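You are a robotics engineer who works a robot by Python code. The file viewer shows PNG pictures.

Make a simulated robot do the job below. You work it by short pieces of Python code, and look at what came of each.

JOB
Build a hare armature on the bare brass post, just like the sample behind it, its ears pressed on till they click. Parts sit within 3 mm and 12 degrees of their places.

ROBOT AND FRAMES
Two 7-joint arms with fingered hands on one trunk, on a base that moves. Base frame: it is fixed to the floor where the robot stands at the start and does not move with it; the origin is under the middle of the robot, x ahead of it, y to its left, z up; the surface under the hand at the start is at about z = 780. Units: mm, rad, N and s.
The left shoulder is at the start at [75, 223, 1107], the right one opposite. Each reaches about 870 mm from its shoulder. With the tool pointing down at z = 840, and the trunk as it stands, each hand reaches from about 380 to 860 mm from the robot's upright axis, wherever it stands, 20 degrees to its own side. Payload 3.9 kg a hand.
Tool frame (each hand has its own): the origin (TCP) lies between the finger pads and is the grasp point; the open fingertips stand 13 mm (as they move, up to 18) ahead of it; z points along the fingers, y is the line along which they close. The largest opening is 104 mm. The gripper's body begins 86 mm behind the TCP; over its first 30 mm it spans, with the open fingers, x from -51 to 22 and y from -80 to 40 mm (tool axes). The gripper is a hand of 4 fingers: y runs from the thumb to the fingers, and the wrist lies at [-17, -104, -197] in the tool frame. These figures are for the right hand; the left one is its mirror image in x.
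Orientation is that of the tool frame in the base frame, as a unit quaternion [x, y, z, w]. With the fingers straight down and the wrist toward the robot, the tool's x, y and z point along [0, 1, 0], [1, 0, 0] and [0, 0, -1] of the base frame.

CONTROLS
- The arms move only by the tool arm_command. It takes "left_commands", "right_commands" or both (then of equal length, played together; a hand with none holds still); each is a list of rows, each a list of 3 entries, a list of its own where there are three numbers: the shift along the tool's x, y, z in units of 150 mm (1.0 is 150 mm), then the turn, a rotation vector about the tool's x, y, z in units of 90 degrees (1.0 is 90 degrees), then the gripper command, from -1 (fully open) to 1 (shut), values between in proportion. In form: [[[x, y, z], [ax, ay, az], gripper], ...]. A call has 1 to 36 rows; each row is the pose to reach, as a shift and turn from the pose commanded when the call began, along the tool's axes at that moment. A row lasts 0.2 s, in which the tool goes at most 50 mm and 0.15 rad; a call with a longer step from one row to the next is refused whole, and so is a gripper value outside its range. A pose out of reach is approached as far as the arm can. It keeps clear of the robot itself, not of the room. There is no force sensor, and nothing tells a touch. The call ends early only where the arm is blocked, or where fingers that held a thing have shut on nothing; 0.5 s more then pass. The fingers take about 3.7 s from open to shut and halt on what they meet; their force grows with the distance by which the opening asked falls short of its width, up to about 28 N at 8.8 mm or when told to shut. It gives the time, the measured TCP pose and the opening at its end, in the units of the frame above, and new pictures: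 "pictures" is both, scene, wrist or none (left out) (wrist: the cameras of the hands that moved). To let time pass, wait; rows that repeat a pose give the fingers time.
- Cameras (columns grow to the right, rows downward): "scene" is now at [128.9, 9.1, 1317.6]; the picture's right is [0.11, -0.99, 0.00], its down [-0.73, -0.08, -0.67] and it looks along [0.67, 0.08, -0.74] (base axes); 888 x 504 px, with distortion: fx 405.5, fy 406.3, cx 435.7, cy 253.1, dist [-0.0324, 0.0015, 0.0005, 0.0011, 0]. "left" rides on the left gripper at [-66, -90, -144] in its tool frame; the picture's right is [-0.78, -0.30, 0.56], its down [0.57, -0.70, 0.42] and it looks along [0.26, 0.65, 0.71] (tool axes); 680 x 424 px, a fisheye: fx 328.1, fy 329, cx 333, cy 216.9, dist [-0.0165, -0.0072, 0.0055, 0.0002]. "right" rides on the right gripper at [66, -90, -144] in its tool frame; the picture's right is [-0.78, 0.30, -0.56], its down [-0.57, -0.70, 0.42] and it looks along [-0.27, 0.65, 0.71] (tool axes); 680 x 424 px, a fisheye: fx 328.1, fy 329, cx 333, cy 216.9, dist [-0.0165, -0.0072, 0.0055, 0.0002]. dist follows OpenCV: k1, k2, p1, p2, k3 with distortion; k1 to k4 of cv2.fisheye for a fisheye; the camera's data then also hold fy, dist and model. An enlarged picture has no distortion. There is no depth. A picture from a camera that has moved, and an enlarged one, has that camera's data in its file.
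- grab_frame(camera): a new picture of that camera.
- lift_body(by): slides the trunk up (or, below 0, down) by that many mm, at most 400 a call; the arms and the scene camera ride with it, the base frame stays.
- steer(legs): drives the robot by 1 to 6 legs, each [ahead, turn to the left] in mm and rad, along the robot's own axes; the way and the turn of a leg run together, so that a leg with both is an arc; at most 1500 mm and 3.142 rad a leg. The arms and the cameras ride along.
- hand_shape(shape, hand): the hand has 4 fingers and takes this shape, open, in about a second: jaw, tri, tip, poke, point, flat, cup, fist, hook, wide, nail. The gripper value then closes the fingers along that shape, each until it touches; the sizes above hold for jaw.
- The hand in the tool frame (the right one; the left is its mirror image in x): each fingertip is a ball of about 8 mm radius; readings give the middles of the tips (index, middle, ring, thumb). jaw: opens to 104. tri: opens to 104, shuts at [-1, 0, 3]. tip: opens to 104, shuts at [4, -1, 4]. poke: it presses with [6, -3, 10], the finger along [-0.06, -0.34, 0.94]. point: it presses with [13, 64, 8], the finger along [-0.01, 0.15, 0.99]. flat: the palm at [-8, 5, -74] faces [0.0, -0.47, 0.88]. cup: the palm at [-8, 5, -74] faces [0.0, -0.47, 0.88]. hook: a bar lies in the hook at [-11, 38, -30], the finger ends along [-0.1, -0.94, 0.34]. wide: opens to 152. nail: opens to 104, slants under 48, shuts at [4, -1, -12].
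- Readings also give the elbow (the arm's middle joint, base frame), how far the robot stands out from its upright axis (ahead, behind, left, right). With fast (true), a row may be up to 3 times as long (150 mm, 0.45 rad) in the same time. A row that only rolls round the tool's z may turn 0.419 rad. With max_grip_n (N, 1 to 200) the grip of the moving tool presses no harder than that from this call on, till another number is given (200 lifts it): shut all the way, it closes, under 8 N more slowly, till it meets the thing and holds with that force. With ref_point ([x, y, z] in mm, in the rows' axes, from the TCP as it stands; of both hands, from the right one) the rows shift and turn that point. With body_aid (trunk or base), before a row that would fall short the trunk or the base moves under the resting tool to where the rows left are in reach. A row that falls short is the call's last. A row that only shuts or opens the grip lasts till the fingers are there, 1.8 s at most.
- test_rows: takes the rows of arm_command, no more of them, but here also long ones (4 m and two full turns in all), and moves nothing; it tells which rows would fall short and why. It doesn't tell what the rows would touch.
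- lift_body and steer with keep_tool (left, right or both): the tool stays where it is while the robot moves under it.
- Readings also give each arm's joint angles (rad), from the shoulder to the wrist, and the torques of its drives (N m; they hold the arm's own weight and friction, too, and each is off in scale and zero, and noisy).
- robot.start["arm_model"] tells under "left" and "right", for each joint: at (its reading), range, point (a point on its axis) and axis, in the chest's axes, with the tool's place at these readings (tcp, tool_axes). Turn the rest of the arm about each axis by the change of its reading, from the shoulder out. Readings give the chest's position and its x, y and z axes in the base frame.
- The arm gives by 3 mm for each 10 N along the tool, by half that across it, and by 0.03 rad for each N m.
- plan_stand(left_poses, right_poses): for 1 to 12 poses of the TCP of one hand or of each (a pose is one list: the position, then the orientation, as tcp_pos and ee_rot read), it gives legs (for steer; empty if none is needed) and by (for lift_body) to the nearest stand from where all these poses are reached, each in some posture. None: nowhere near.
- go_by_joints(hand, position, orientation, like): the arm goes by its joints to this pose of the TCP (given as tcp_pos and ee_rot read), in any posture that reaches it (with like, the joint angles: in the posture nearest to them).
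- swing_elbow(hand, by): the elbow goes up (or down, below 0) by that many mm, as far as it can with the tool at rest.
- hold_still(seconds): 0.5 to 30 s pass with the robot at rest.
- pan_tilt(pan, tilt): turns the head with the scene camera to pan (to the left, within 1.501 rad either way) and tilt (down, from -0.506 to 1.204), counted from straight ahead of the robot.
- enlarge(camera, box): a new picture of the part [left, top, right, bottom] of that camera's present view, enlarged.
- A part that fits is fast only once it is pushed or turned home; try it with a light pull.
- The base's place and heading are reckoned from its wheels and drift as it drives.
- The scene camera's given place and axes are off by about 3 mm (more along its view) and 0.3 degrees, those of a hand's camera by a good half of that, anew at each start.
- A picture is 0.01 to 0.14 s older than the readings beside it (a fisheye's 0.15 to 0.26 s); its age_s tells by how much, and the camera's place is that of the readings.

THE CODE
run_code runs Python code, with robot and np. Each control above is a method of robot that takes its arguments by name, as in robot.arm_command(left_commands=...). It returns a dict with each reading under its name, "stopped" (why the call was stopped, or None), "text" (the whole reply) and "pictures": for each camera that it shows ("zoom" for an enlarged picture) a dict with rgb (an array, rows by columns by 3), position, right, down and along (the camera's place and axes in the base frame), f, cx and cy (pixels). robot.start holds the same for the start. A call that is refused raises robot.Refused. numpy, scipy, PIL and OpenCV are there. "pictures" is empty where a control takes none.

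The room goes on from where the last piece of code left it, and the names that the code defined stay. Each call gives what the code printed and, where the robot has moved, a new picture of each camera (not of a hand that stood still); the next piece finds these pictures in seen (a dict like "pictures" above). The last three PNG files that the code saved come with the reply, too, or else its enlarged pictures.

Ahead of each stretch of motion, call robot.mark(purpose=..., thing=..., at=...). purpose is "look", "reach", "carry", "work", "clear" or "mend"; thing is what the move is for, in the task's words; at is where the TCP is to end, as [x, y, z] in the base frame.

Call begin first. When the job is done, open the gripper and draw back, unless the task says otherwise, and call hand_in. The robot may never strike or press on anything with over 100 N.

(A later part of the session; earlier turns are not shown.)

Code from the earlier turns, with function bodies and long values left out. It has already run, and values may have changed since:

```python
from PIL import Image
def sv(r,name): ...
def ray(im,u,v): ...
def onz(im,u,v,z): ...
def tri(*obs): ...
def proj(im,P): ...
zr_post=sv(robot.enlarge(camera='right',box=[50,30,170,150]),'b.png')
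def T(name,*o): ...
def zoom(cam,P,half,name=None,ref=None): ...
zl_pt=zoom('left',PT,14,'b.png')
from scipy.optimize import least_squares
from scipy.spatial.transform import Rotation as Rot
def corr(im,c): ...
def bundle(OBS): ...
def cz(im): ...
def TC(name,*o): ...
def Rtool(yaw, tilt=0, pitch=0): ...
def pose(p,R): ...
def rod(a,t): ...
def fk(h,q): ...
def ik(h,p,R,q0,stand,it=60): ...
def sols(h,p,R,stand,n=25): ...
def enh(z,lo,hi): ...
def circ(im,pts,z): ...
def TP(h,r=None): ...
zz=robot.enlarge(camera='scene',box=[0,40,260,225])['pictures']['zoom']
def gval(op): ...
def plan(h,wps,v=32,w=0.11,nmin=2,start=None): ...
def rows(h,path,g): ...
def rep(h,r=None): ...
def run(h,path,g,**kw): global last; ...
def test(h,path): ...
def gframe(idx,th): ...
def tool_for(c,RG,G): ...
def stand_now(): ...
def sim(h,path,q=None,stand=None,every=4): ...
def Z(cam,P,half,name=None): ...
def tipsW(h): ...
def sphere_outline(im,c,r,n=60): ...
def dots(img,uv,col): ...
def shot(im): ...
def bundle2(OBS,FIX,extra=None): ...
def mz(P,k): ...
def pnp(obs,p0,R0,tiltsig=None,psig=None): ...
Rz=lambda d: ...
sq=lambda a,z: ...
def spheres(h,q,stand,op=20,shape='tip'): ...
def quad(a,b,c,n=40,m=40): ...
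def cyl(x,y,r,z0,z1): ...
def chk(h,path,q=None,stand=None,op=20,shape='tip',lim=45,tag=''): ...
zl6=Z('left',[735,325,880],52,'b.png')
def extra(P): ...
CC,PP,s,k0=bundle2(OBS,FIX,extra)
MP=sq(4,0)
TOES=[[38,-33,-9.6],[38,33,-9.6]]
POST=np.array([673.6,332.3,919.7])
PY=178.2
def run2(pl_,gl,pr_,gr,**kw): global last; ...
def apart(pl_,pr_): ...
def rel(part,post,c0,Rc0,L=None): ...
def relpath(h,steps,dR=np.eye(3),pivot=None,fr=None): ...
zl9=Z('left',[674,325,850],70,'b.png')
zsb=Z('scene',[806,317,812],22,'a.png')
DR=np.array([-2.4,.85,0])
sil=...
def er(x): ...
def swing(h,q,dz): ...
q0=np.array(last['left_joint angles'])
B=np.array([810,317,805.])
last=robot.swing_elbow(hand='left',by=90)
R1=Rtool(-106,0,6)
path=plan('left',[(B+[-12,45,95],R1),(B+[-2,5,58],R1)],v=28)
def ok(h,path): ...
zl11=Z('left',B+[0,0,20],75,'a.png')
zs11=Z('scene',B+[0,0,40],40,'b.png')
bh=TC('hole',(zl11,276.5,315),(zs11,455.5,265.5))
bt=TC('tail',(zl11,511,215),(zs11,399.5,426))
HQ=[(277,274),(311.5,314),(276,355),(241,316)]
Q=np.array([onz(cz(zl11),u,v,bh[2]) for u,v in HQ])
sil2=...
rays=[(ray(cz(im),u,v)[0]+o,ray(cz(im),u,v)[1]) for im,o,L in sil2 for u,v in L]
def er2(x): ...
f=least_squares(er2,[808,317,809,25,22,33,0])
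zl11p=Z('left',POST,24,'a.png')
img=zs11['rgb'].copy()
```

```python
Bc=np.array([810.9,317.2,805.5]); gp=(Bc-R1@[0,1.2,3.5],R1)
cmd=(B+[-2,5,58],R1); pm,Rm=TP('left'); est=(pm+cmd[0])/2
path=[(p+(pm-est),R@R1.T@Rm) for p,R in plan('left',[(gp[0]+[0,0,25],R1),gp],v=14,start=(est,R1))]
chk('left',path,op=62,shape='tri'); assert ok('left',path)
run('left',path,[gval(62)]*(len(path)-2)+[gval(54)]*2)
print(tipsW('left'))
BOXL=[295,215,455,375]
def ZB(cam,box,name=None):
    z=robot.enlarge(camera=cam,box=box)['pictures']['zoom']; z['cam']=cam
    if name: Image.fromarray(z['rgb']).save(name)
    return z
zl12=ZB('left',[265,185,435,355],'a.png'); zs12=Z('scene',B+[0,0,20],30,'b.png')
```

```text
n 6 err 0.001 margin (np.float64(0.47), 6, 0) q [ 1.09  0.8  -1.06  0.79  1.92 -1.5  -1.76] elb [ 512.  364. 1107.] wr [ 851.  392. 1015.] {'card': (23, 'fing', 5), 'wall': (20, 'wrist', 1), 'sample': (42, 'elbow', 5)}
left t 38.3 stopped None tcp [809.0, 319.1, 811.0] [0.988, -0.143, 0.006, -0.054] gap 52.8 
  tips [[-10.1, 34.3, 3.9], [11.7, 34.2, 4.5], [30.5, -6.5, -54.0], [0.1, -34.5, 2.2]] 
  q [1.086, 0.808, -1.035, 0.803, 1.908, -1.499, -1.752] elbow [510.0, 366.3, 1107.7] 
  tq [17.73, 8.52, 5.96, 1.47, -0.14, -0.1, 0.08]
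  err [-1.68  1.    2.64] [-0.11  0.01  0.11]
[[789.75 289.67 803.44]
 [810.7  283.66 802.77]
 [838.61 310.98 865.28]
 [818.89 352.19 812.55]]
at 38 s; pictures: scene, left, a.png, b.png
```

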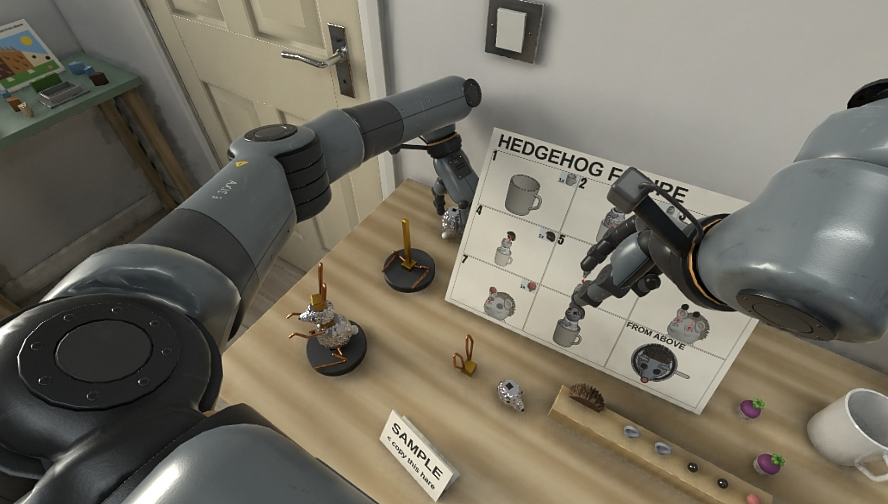

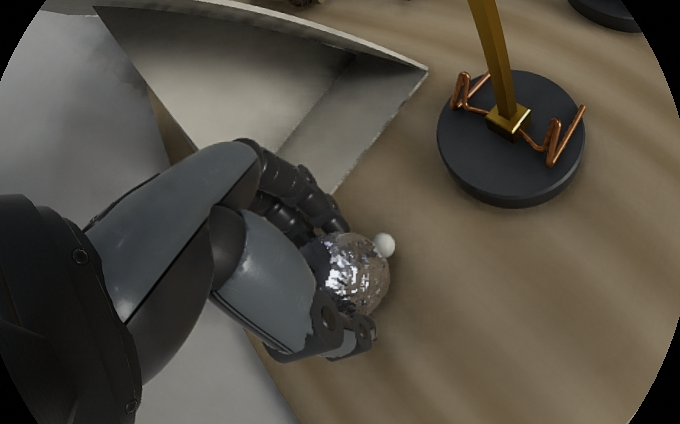

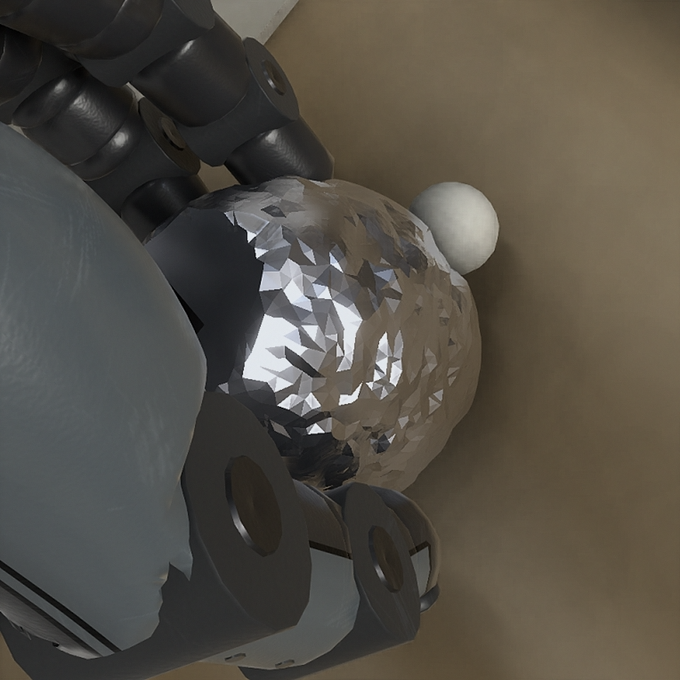

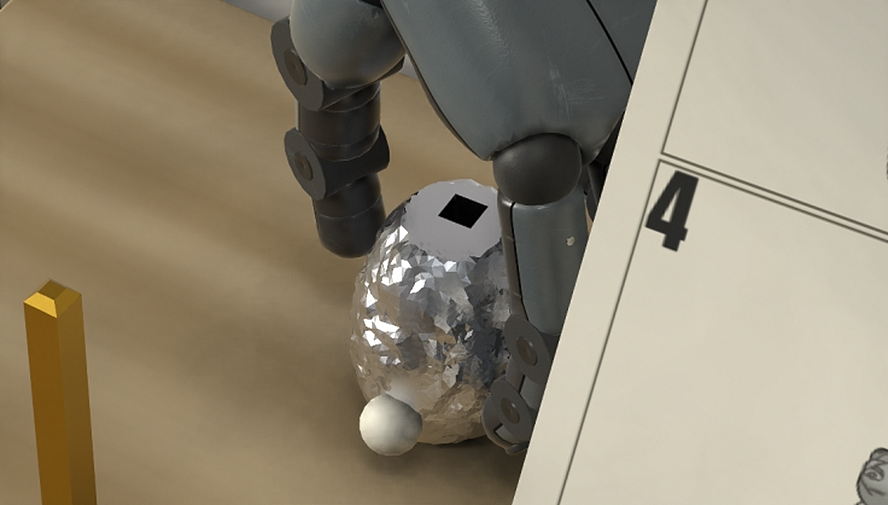

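```python
g=relpath('left',[[1,-.3,-2]])[0]
run('left',[g,g,g],[gval(54),1,1],max_grip_n=5)
print(tipsW('left')); Bgrasp=TP('left')
zl13=ZB('left',[265,185,435,355],'a.png'); zs13=Z('scene',B+[0,0,20],30,'b.png')
print(zl13['position']-zl12['position'],zs13['cx'],zs12['cx'],zs13['cy'],zs12['cy'])
```

```text
left t 40.1 stopped None tcp [810.8, 317.1, 807.8] [0.988, -0.143, 0.006, -0.054] gap 37.2 
  tips [[-9.4, 26.6, 4.1], [10.9, 26.2, 4.4], [30.5, -7.1, -58.9], [0.6, -29.2, 2.4]] 
  q [1.086, 0.799, -1.035, 0.791, 1.906, -1.499, -1.758] elbow [511.4, 363.4, 1104.9] 
  tq [18.07, 8.29, 5.64, 1.15, -0.12, -0.15, 0.06]
  err [ 0.8 -1.7 -1.2] [0. 0. 0.]
[[794.39 294.84 800.87]
 [813.98 289.5  800.54]
 [840.44 309.04 867.01]
 [819.68 345.02 808.58]]
[-1.6  0.8 -1.4] 307.7 307.7 570.6 570.6
at 40 s; pictures: scene, left, a.png, b.png
```

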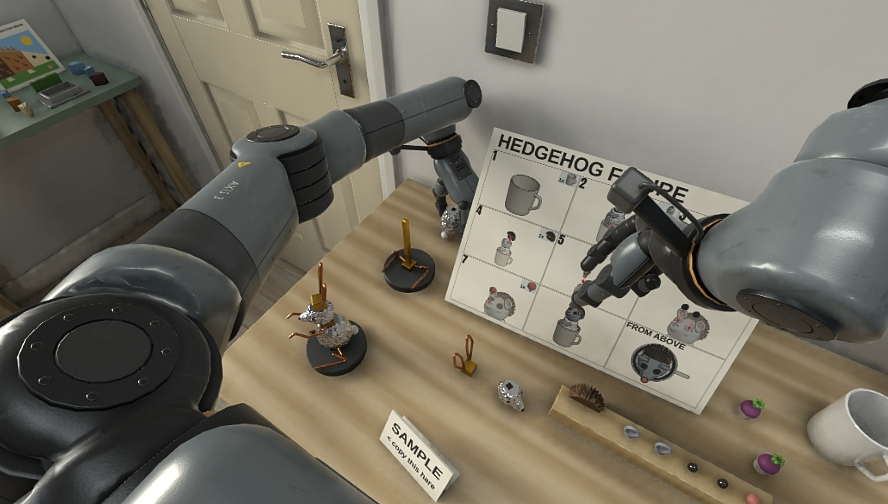

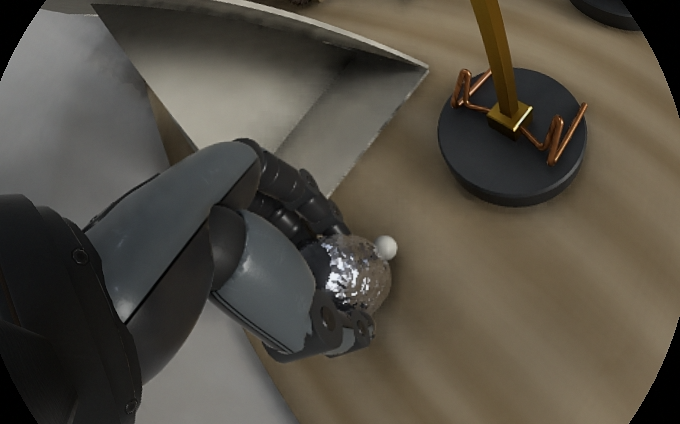

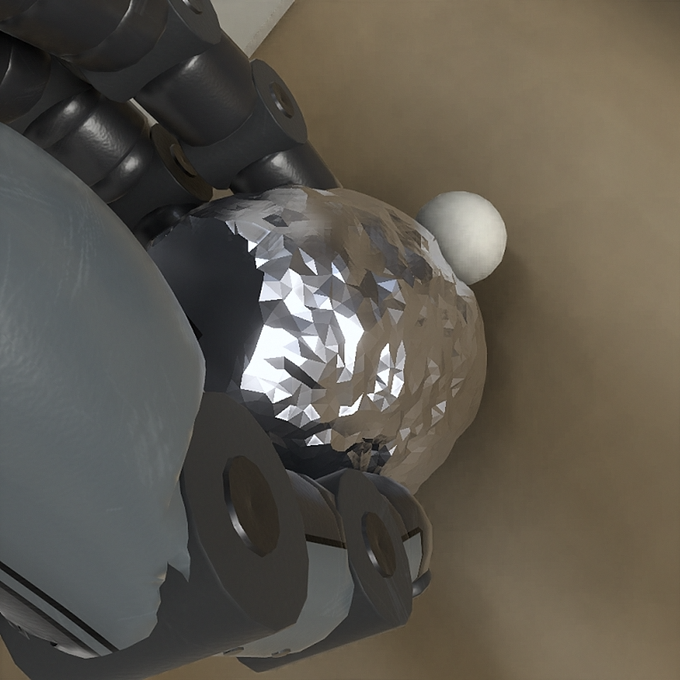

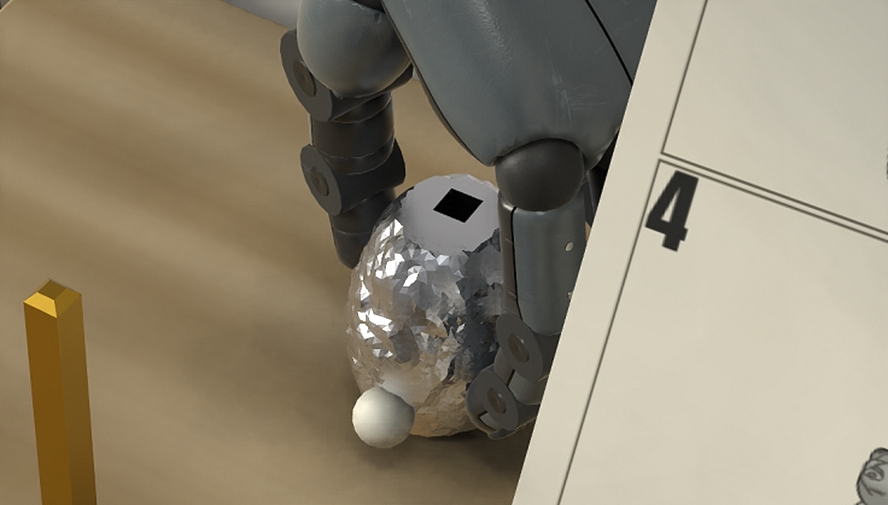

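```python
for n,a_,b_ in (('nl',(393,479),(24,300)),('nr',(253,452),(56,318)),('fr',(140,575),(81,294))): TC(n,(zl11p,*a_),(zs13,*b_))
p,R=TP('left'); RB=Rz(178.0)@R
path=[(p+[0,0,4],R),(p+[0,1,13],R)]+plan('left',[(p+[-15,25,80],Rz(4)@R),([750,385,965],Rz(50)@R),([695,365,990],Rz(120)@R),([677.3,332.6,963],RB)],v=30,w=.125,start=(p+[0,1,13],R))
chk('left',path,op=40,shape='tri'); assert apart(path,[TP('right')])>40; assert ok('left',path)
robot.mark(purpose='carry',thing='body',at=[677,333,870])
run('left',path,1)
zl14=ZB('left',[265,185,435,355],'a.png'); zs14=Z('scene',POST+[0,0,30],32,'b.png'); zr14=Z('right',POST+[0,0,30],56,'c.png')
```

```text
nl [672.61 337.19 914.73] [0.74, 0.74]
nr [672.07 329.16 914.49] [0.88, 0.88]
fr [680.04 328.75 914.55] [0.84, 0.84]
 n 31 err 0.000 margin (np.float64(0.18), 4, 24) q [ 0.96  1.55 -1.03  2.28  1.14 -1.73  2.22] elb [ 371.  491. 1201.] wr [ 634.  260. 1170.] {'card': (33, 'fing', 0), 'wall': (21, 'wrist', 0), 'sample': (42, 'elbow', 0)}
apart (152, 30, 'wrist', 'cam')
left t 46.5 stopped None tcp [676.8, 332.5, 962.5] [0.163, 0.985, -0.055, -0.004] gap 37.0 
  tips [[-8.5, 25.7, 4.5], [11.1, 24.6, 4.4], [30.2, -5.4, -61.8], [-0.3, -28.7, 1.8]] 
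  q [0.974, 1.559, -1.059, 2.283, 1.136, -1.707, 2.22] elbow [368.3, 488.8, 1207.2] 
  tq [10.56, 7.62, 8.44, -0.22, -1.2, -0.32, 0.04]
  err [-0.5 -0.1 -0.5] [-0.18 -0.33 -0.3 ]
at 47 s; pictures: scene, left, a.png, b.png, c.png
```

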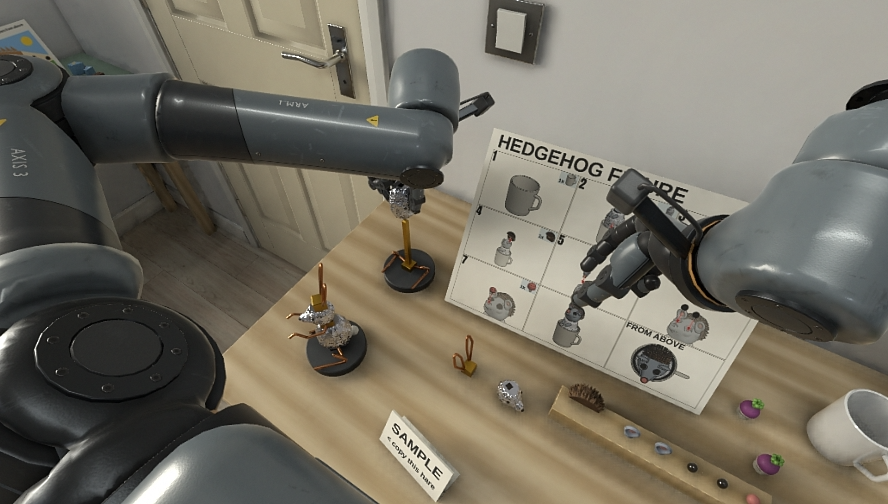

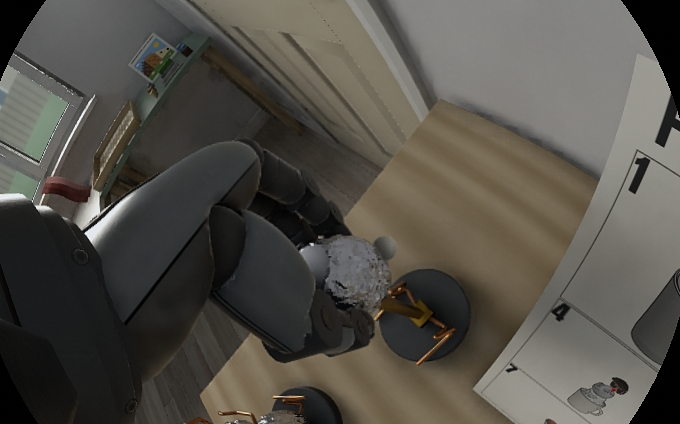

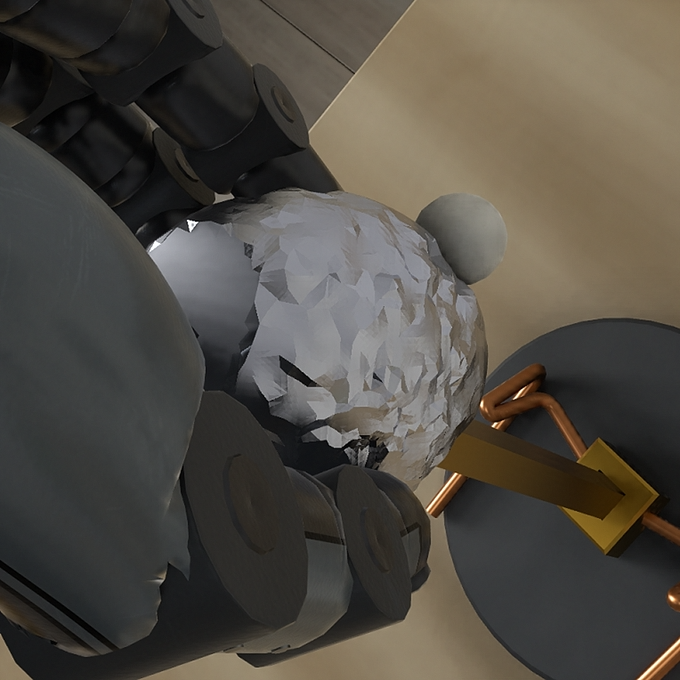

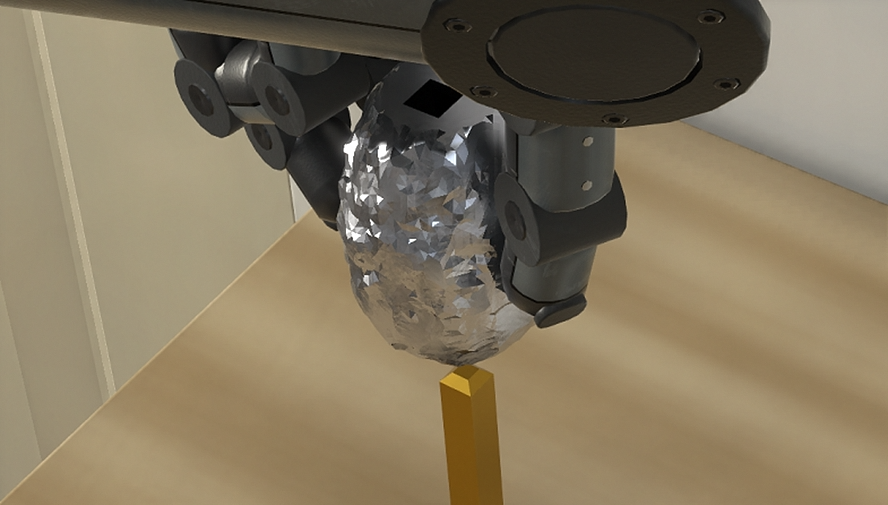

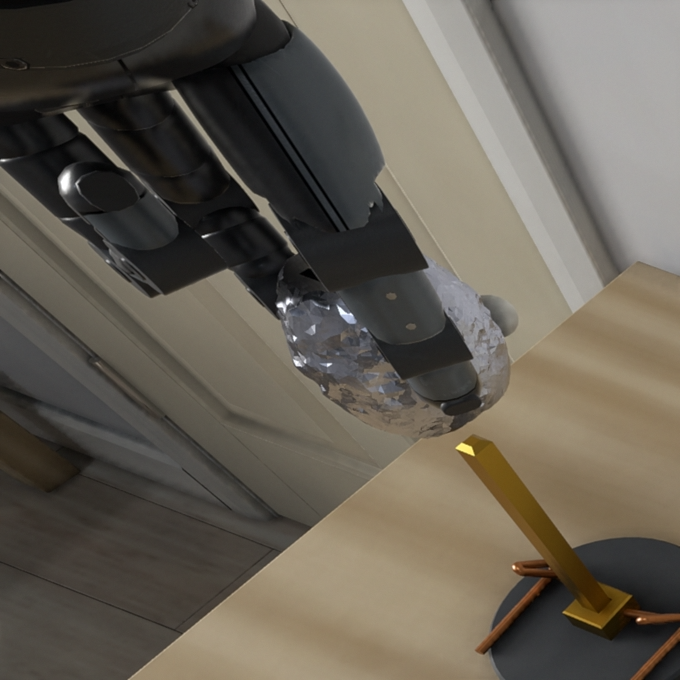

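```python
zr14b=Z('right',POST+[10,0,28],40,'a.png'); zl14b=Z('left',POST+[0,0,-85],30,'b.png'); zs14b=Z('scene',POST+[0,0,35],22,'c.png')
```

```text
at 47 s; pictures: a.png, b.png, c.png
```

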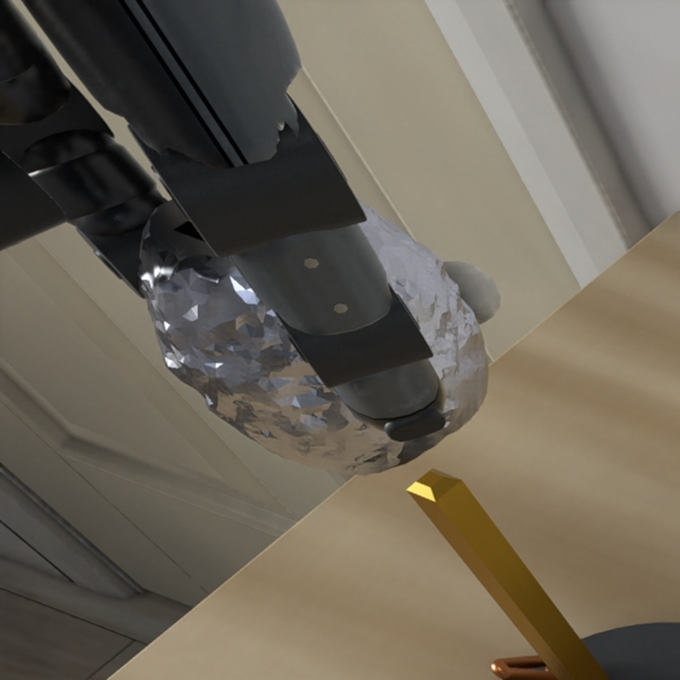

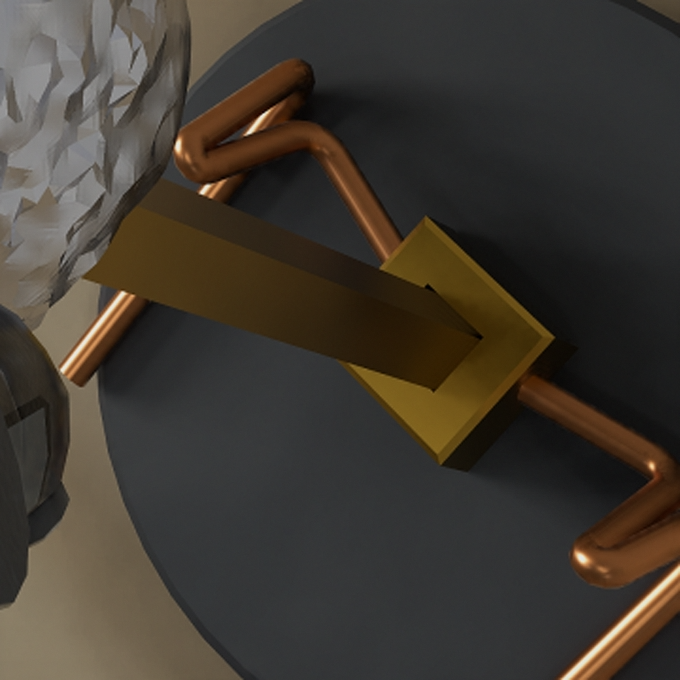

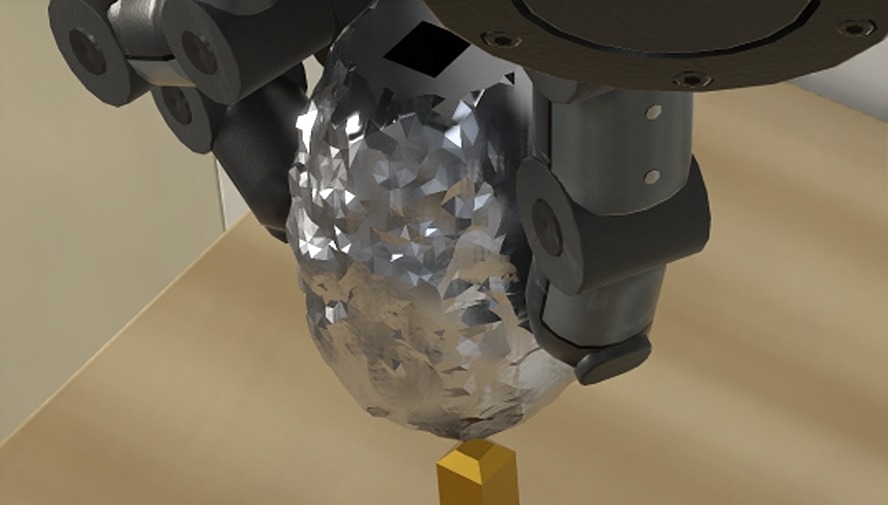

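```python
TAIL=[-33.9,0,-41.4]
part=[(zs14b,[[4.4,-4.4,0],[-4.4,-4.4,0],[4.4,4.4,0]],[(383,57),(423,21),(435,79)]),(zr14b,[TAIL,[4.4,-4.4,0]],[(468,293),(174,228)]),(zl14,[TAIL],[(461,239)])]
post=[(zs14b,MP[1:],[(515,451),(481,485),(437,462)]),(zr14b,MP[1:],[(462,480),(436,502),(406,490)]),(zl14b,[[4,4,0],[4,4,-108.2],[-4,4,-108.2]],[(82,277),(433,389),(478,338)])]
d,Rb,x=rel(part,post,POST+[0,0,72],Rz(PY)); print('bottom',d+Rb@[0,0,-56])
import inspect
def rel2(part,post,c0,Rc0,rsig,depth):
    cs=sorted({o[0]['cam'] for o in part+post}); P0=POST-[0,0,3]
    def res(x):
        R=Rot.from_rotvec(x[3:6]).as_matrix()@Rc0; Rp=Rz(x[9]); r=list(x[10:])+list((x[6:9]-P0)/1.)+[(x[9]-PY)/.5]+list(np.degrees(x[3:6])/rsig)
        N={c:x[10+6*i:16+6*i]*np.r_[[1.3]*3,[np.radians(.12)]*3] for i,c in enumerate(cs)}
        for grp,Rr,t in ((part,R,x[:3]),(post,Rp,x[6:9])):
          for im,M,uv in grp:
            W=np.array(M,float)@Rr.T+t; r+=list(((proj(corr(im,CC[im['cam']]+N[im['cam']]),W)-uv)*((W-im['position'])@im['along'])[:,None]/im['f']/.25).ravel())
        return np.array(r)
    s=least_squares(res,np.r_[c0,0,0,0,P0,PY,np.zeros(6*len(cs))]); x=s.x; R=Rot.from_rotvec(x[3:6]).as_matrix()@Rc0
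    C=np.linalg.pinv(s.jac.T@s.jac); D=np.zeros((3,len(x)));D[:,:3]=np.eye(3);D[:,6:9]=-np.eye(3);D[0,4]=-depth;D[1,3]=depth
    b=x[:3]-x[6:9]+R@[0,0,-depth]
    print('top',x[:3]-x[6:9],'bottom',b,'sd',np.sqrt(np.diag(D@C@D.T)),'yaw %.2f post yaw %.2f'%(np.degrees(np.arctan2(R[1,0],R[0,0]))%360,x[9]),'lean',np.degrees(R[:2,2]),'sd',np.degrees(np.sqrt(np.diag(C)[3:6])),'post',x[6:9],'rms %.2f'%np.std(s.fun))
    return b,R,x
Rk=TP('left')[1]@Bgrasp[1].T@Rz(0.3)
b,Rb,x=rel2(part,post,POST+[0,0,72],Rk,np.array([.6,.6,1.]),56)
```

```text
part - post shoulder [-2.03  1.85 75.12] sd [0.26 0.35 0.35] yaw 176.23 post yaw 178.73 lean [-0.64 -1.08] sd [1.09 0.27 1.2 ] post [674.46 330.27 916.79] L 119.50 rms 2.41
bottom [-1.4   2.9  19.14]
top [-2.41  0.97 75.81] bottom [-1.78  0.91 19.81] sd [0.3  0.58 0.42] yaw 177.70 post yaw 178.52 lean [-0.65  0.06] sd [0.48 0.3  0.58] post [674.6  330.65 916.76] rms 1.65
at 47 s; pictures: none, as the robot has not moved
```

```python
def resid(part,post,x,R):
    cs=sorted({o[0]['cam'] for o in part+post}); N={c:x[10+6*i:16+6*i]*np.r_[[1.3]*3,[np.radians(.12)]*3] for i,c in enumerate(cs)}
    for c in cs: print(c,N[c][:3],np.degrees(N[c][3:]))
    for nm,grp,Rr,t in (('part',part,R,x[:3]),('post',post,Rz(x[9]),x[6:9])):
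        for im,M,uv in grp:
            W=np.array(M,float)@Rr.T+t; print(nm,im['cam'],((proj(corr(im,CC[im['cam']]+N[im['cam']]),W)-uv)*((W-im['position'])@im['along'])[:,None]/im['f']).ravel())
resid(part,post,x,Rb)
# tail in the body frame from single-instant pairs
for im,hu,tu,o in ((zl11,(276.5,315),(511,215),0),(zl6,(212,146.5),(315.5,284),0),(zs11,(455.5,265.5),(399.5,426),0),(zsb,(481,123),(383,414),0),(zl_pt,(304.7,158.7),(454.5,358.5),0),(zr_post,(583,325.5),(538,401),0)):
    h_=onz(cz(im),*hu,837.0); print(im['cam'],h_,[ (onz(cz(im),*tu,837-dz)-h_)[:2] for dz in (41,42)])
```

```text
left [-3.43 -0.03 -0.76] [0.07 0.11 0.07]
right [-1.78  0.84  4.01] [ 0.07 -0.02 -0.12]
scene [ 0.22 -0.7  -2.36] [-0.05  0.13 -0.1 ]
part scene [-0.34 -0.34 -0.22 -0.45 -0.02 -0.01]
part right [-0.9  -0.32  0.63  0.53]
part left [0.89 0.56]
post scene [0.18 0.26 0.34 0.17 0.07 0.35]
post right [ 0.07 -0.11  0.03 -0.07  0.1  -0.  ]
post left [-1.78 -0.52  0.37 -0.05  0.39  0.02]
left [814.53 317.79 837.  ] [array([-32.84,  -0.34]), array([-32.78,  -0.77])]
left [812.26 316.81 837.  ] [array([-33.75,  -0.76]), array([-33.3 ,  -0.78])]
scene [812.68 316.44 837.  ] [array([-34.12,  -0.79]), array([-33.29,  -0.32])]
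scene [812.55 316.79 837.  ] [array([-34.  ,  -1.38]), array([-33.17,  -0.91])]
left [813.77 316.61 837.  ] [array([-33.65,  -0.58]), array([-32.62,  -0.6 ])]
right [816.13 316.14 837.  ] [array([-35.11,  -1.09]), array([-34.24,  -0.43])]
at 47 s; pictures: none, as the robot has not moved
```

```python
img=np.clip(zl14b['rgb'].astype(float)*1.8,0,255).astype(np.uint8); P0=np.array([674.3,332.5,916.7])
for z in (0,-5,-10,-108.2): dots(img,proj(cz(zl14b),np.array(sq(4,z))@Rz(PY).T+P0),(255,0,0) if z in(0,-108.2) else (0,255,255))
dots(img,proj(cz(zl14b),(np.array(sq(10,-.8)+TOES)+[0,0,-108.2])@Rz(PY).T+P0),(0,255,0))
Image.fromarray(img).resize((1020,1020),Image.BICUBIC).save('a.png')
pL,RL=TP('left'); print(RL.T@(zl14b['position']-pL),zl14b['position'],zl14b['age_s'],zs14b['age_s'],zr14b['age_s'])
```

```text
[ -67.22  -88.41 -143.8 ] [ 715.8  243.1 1115.8] 0.188 0.048 0.221
at 47 s; pictures: a.png
```

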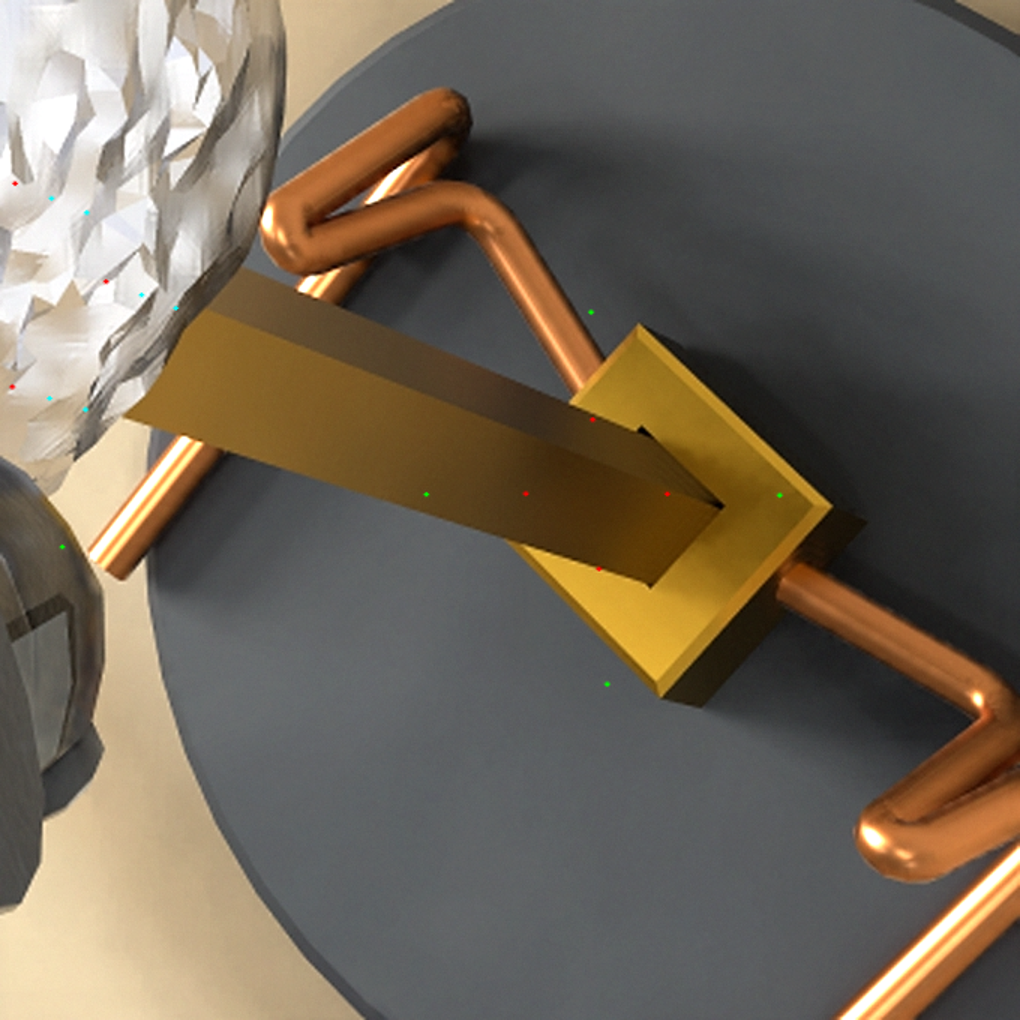

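```python
last=robot.hold_still(seconds=0.5); rep('left')
zl14=ZB('left',[265,185,435,355]); zr14b=Z('right',POST+[10,0,28],40,'a.png'); zl14b=Z('left',POST+[0,0,-85],30); zs14b=Z('scene',POST+[0,0,35],22,'c.png')
Image.fromarray(np.hstack([zl14b['rgb'],zl14['rgb']])).save('b.png')
```

```text
left t 47.0 stopped None tcp [676.4, 332.8, 962.6] [0.163, 0.985, -0.055, -0.005] gap 37.0 
  tips [[-8.5, 25.7, 4.5], [11.1, 24.6, 4.4], [30.2, -5.4, -61.8], [-0.3, -28.7, 1.8]] 
  q [0.974, 1.56, -1.058, 2.283, 1.136, -1.707, 2.217] elbow [368.3, 488.8, 1207.2] 
  tq [10.27, 7.27, 8.49, -0.59, -1.21, -0.32, -0.04]
at 47 s; pictures: scene, a.png, c.png, b.png
```

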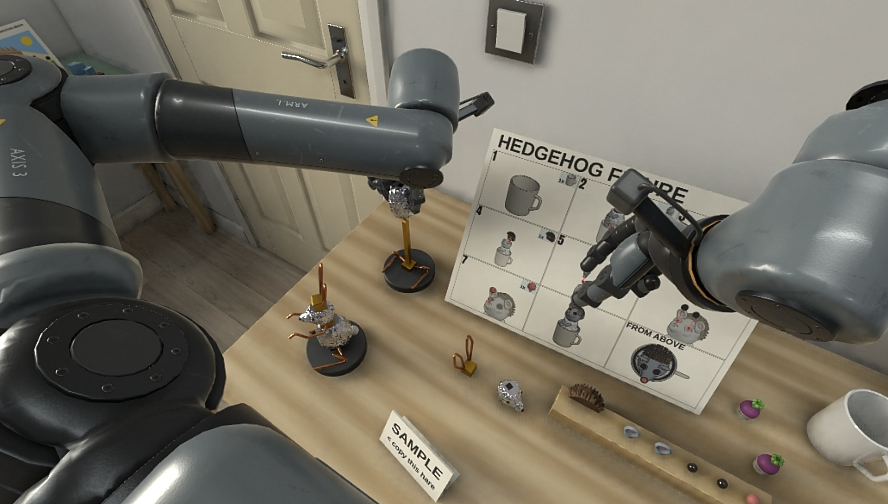

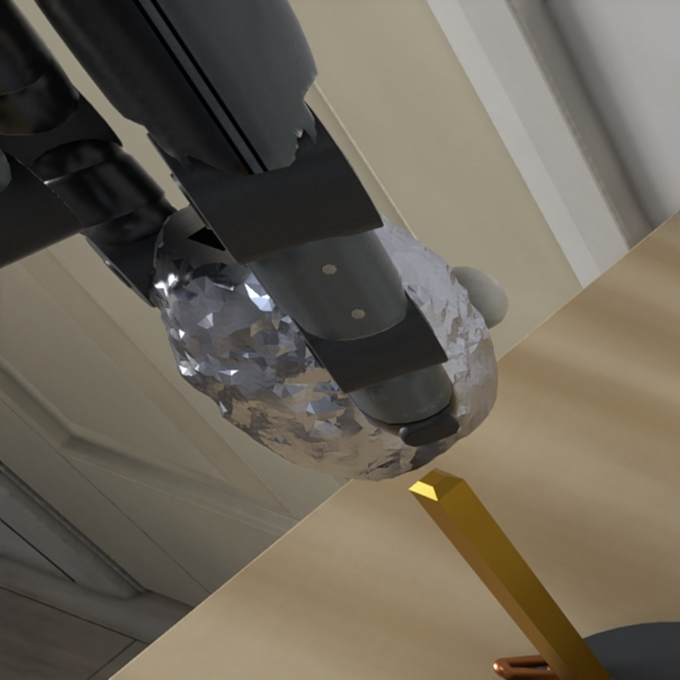

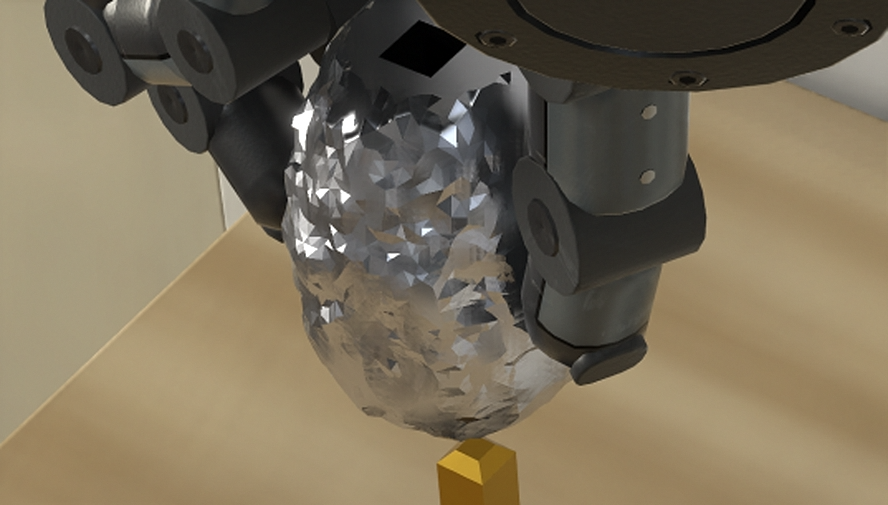

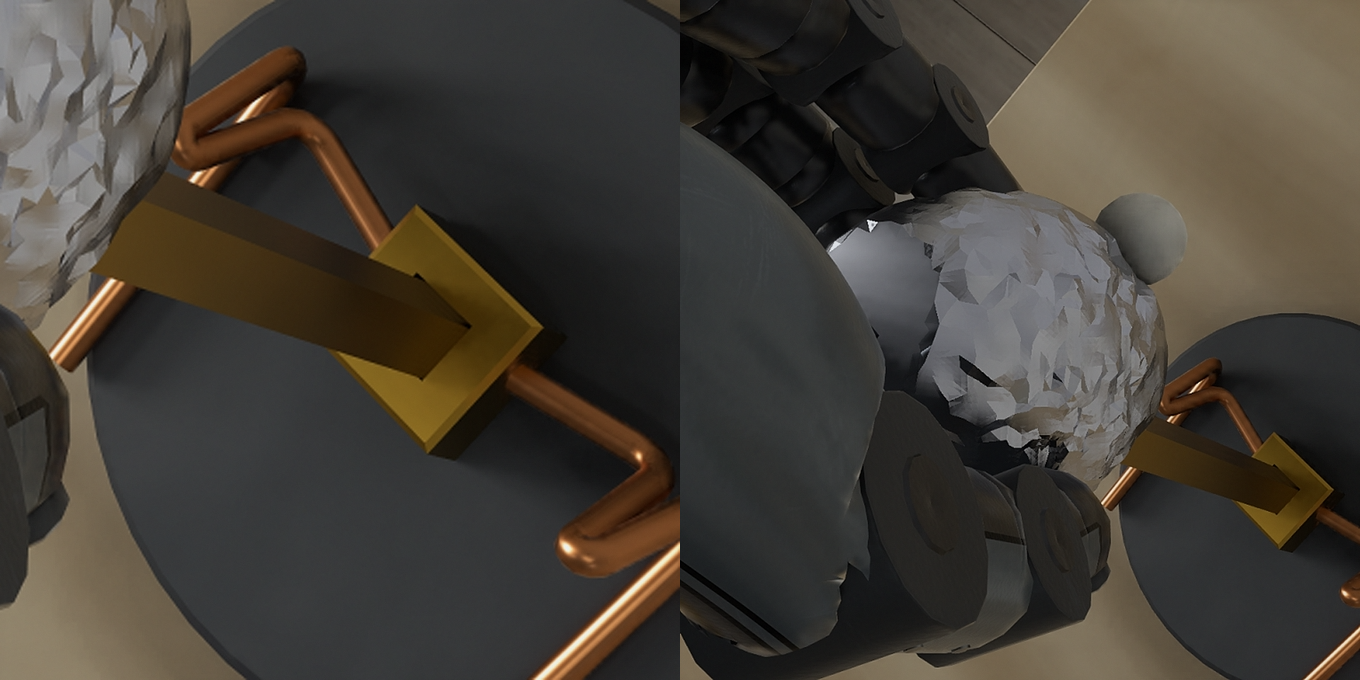

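```python
TAIL=[-33.4,-0.4,-41.7]
part=[(zs14b,[[4.4,-4.4,0],[-4.4,-4.4,0],[4.4,4.4,0]],[(379,56.5),(419,20),(431,78.5)]),(zr14b,[TAIL,[4.4,-4.4,0]],[(475.5,299),(187,237)]),(zl14,[TAIL],[(461,239)])]
post=[(zs14b,MP[1:],[(515,451),(481,485),(437,462)]),(zr14b,MP[1:],[(464.5,479.5),(438,501.5),(408.5,489.5)]),(zl14b,[[4,4,0],[4,4,-108.2],[-4,4,-108.2]],[(90,271),(422,379),(467,328)])]
b,Rb,x=rel2(part,post,POST+[0,0,72],Rk,np.array([.6,.6,1.]),56); resid(part,post,x,Rb)
print(proj(cz(zl14b),np.array([[4,4,0],[4,4,-108.2],[-4,4,-108.2]])@Rz(PY).T+P0))
_=rel2(part,post,POST+[0,0,72],Rk,np.array([3,3,3.]),56)
```

```text
top [-1.34  2.21 73.95] bottom [-0.62  1.49 17.96] sd [0.3  0.58 0.42] yaw 177.09 post yaw 178.66 lean [-0.73  0.73] sd [0.48 0.3  0.59] post [674.56 331.41 915.55] rms 2.02
left [-3.8  -1.11 -3.6 ] [-0.03  0.28  0.11]
right [-0.85  1.04  1.92] [ 0.03 -0.01 -0.2 ]
scene [ 0.12  0.29 -0.48] [-0.03  0.08 -0.07]
part scene [-0.26 -0.13 -0.07 -0.14 -0.02  0.16]
part right [-1.21 -0.22  0.52 -0.03]
part left [1.22 0.39]
post scene [ 0.1   0.03  0.27 -0.05 -0.01  0.14]
post right [0.11 0.07 0.27 0.06 0.27 0.16]
post left [-2.6  -0.62  0.66  0.03  0.57  0.16]
[[ 14.15 256.96]
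 [404.17 378.16]
 [449.56 328.1 ]]
top [-1.41  2.24 74.05] bottom [-0.57  1.01 18.07] sd [0.31 0.98 0.43] yaw 177.35 post yaw 178.67 lean [-0.85  1.26] sd [0.99 0.36 1.08] post [674.64 331.47 915.48] rms 2.01
at 47 s; pictures: none, as the robot has not moved
```

```python
post[2]=(zl14b,[[4,4,-108.2],[-4,4,-108.2]],[(422,379),(467,328)])
b,Rb,x=rel2(part,post,POST+[0,0,72],Rk,np.array([.6,.6,1.]),56); resid(part,post,x,Rb)
_=rel2(part,post,POST+[0,0,72],Rk,np.array([3,3,3.]),56)
print(np.degrees(Rk[:2,2]),np.degrees(np.arctan2(Rk[1,0],Rk[0,0])))
```

```text
top [-1.78  1.35 74.34] bottom [-0.95  0.06 18.36] sd [0.32 0.6  0.45] yaw 176.15 post yaw 178.15 lean [-0.85  1.33] sd [0.48 0.3  0.59] post [674.28 331.68 917.35] rms 0.59
left [-0.97  0.65  0.49] [-0.   -0.08  0.03]
right [-1.02  0.61  0.93] [-0.02 -0.05 -0.06]
scene [ 0.37 -0.24 -0.2 ] [0.02 0.02 0.02]
part scene [-0.14 -0.11  0.18 -0.11  0.03  0.18]
part right [-0.37  0.01  0.25  0.01]
part left [0.06 0.04]
post scene [-0.    0.02  0.1  -0.07 -0.15  0.09]
post right [-0.05 -0.02  0.05 -0.02  0.09  0.04]
post left [-0.09 -0.05 -0.01  0.03]
top [-1.89  1.44 74.54] bottom [-0.92 -1.11 18.61] sd [0.34 1.   0.46] yaw 176.83 post yaw 178.15 lean [-0.98  2.61] sd [1.   0.37 1.08] post [674.43 331.8  917.25] rms 0.40
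[-0.33  0.18] 177.99920009856282
at 47 s; pictures: none, as the robot has not moved
```

```python
dR=Rot.from_rotvec(.8*Rot.from_matrix(Rz(178.15)@Rb.T).as_rotvec()).as_matrix()
path=relpath('left',[[.95,.1,-z] for z in (4,9,13,16,19,22,26,31,35)],dR,x[6:9]+b)
assert ok('left',path+relpath('left',[[1,0,-z] for z in (60,85,110)],dR,x[6:9]+b))
run('left',path,1)
zl15=ZB('left',[265,185,435,355],'a.png'); zs15=Z('scene',POST+[0,0,10],45,'b.png'); zr15=Z('right',POST+[0,0,10],56,'c.png')
```

```text
left t 49.2 stopped None tcp [678.2, 333.0, 927.8] [0.147, 0.988, -0.047, -0.01] gap 37.9 
  tips [[-8.5, 25.7, 4.5], [10.8, 25.7, 2.4], [30.6, -6.0, -60.8], [-0.3, -28.7, 1.8]] 
  q [0.932, 1.492, -1.107, 2.246, 1.059, -1.712, 2.267] elbow [381.2, 490.5, 1187.3] 
  tq [10.58, 6.93, 8.53, 0.24, -1.28, -0.33, -0.02]
  err [0.55 0.5  0.22] [-0.02 -0.19  0.22]
at 49 s; pictures: scene, left, a.png, b.png, c.png
```

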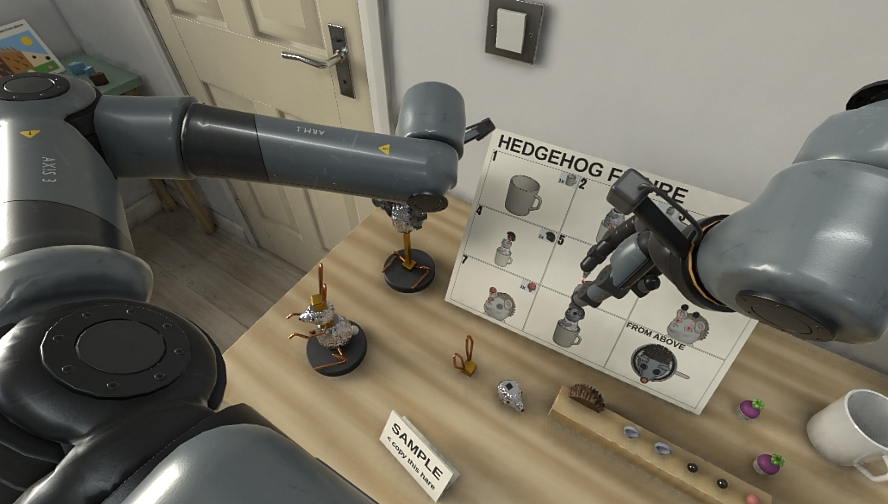

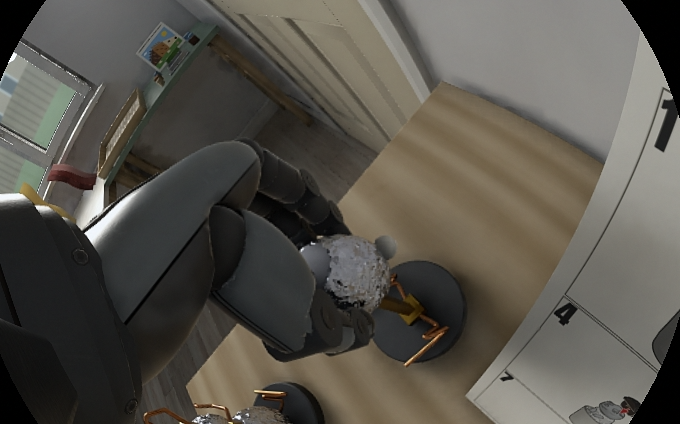

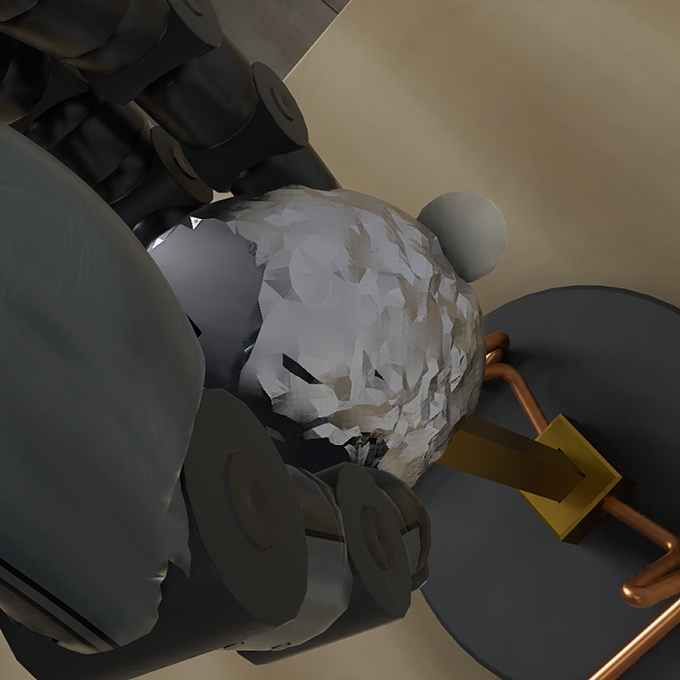

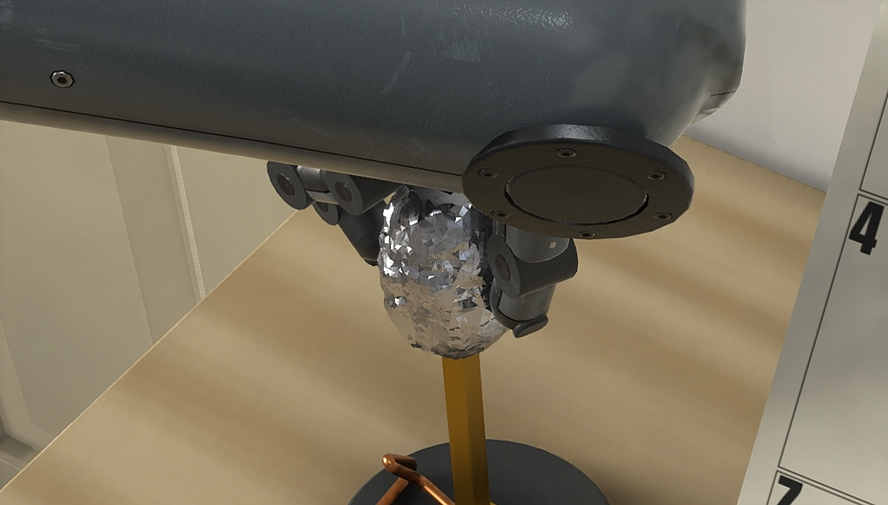

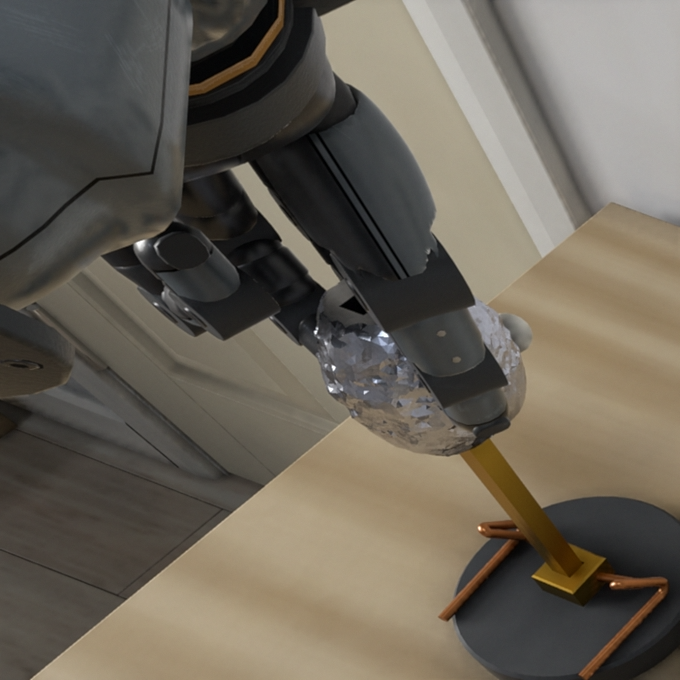

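```python
def onplane(im,u,v,p,R,x):
    o,d=ray(cz(im),u,v); o=R.T@(o-p); d=R.T@d; return o+d*(x-o[0])/d[0]
p9b,R9b=np.array([675.6,328.1,812]),Rot.from_quat([0.786,0.581,0.132,-0.166]).as_matrix()
for uv in [(368,272),(330,258),(280,215),(245,165),(238,125),(150,297),(200,240)]: print(onplane(zl9,*uv,p9b,R9b,2))
print('open hand')
for uv in [(358,285),(358,250),(345,205),(325,182)]: print(onplane(zz,*uv,*TP('left',robot.start),-2))
pL,RL=TP('left')
for dz in (40,50,55,60,65): print(dz,(np.array(sq(4,-3)+[[0,0,0]])+[674.3,332.3,919.7]+[0,0,dz]-pL)@RL)
```

```text
[  2.   -26.54 -49.18]
[  2.   -20.59 -56.45]
[  2.   -15.32 -70.6 ]
[  2.   -13.72 -83.72]
[  2.   -16.29 -91.38]
[  2.    19.53 -70.35]
[  2.     2.7  -75.34]
open hand
[ -2.   -16.86 -47.9 ]
[ -2.    -7.87 -57.61]
[ -2.    -1.26 -72.61]
[ -2.    -2.85 -82.56]
40 [[  6.36  -9.53 -28.08]
 [  8.69  -1.91 -28.8 ]
 [  1.04   0.4  -29.07]
 [ -1.29  -7.22 -28.35]
 [  3.72  -4.85 -31.56]]
50 [[  6.42 -10.49 -38.03]
 [  8.75  -2.87 -38.75]
 [  1.1   -0.56 -39.02]
 [ -1.23  -8.17 -38.3 ]
 [  3.78  -5.81 -41.51]]
55 [[  6.45 -10.97 -43.01]
 [  8.78  -3.35 -43.73]
 [  1.13  -1.03 -44.  ]
 [ -1.2   -8.65 -43.28]
 [  3.81  -6.29 -46.49]]
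60 [[  6.48 -11.45 -47.99]
 [  8.81  -3.83 -48.71]
 [  1.16  -1.51 -48.97]
 [ -1.17  -9.13 -48.25]
 [  3.84  -6.77 -51.47]]
65 [[  6.51 -11.93 -52.96]
 [  8.84  -4.31 -53.68]
 [  1.19  -1.99 -53.95]
 [ -1.14  -9.61 -53.23]
 [  3.86  -7.25 -56.44]]
at 49 s; pictures: none, as the robot has not moved
```

```python
path=relpath('left',[[0,0,-z] for z in (4,11,20,30,40,50,59,66,70)])
chk('left',path,op=40,shape='tri'); assert ok('left',path)
robot.mark(purpose='carry',thing='body',at=[678,333,858])
run('left',path,1)
zl16=ZB('left',[265,185,435,355],'a.png'); zr16=Z('right',POST+[0,0,-50],56,'c.png')
```

```text
n 9 err 0.001 margin (np.float64(0.26), 4, 0) q [ 0.84  1.41 -1.21  2.18  0.9  -1.62  2.33] elb [ 388.  485. 1156.] wr [ 638.  256. 1064.] {'card': (34, 'cam', 8)}
left t 51.4 stopped None tcp [677.9, 334.0, 856.5] [0.147, 0.988, -0.047, -0.01] gap 38.2 
  tips [[-8.5, 25.7, 4.5], [10.8, 25.7, 2.4], [29.2, -6.5, -59.9], [1.2, -29.2, 1.8]] 
  q [0.855, 1.408, -1.223, 2.173, 0.904, -1.614, 2.323] elbow [387.1, 484.5, 1158.1] 
  tq [10.81, 7.5, 7.89, 0.72, -1.23, -0.51, 0.06]
  err [-0.3  1.  -1.3] [0. 0. 0.]
at 51 s; pictures: scene, left, a.png, c.png
```

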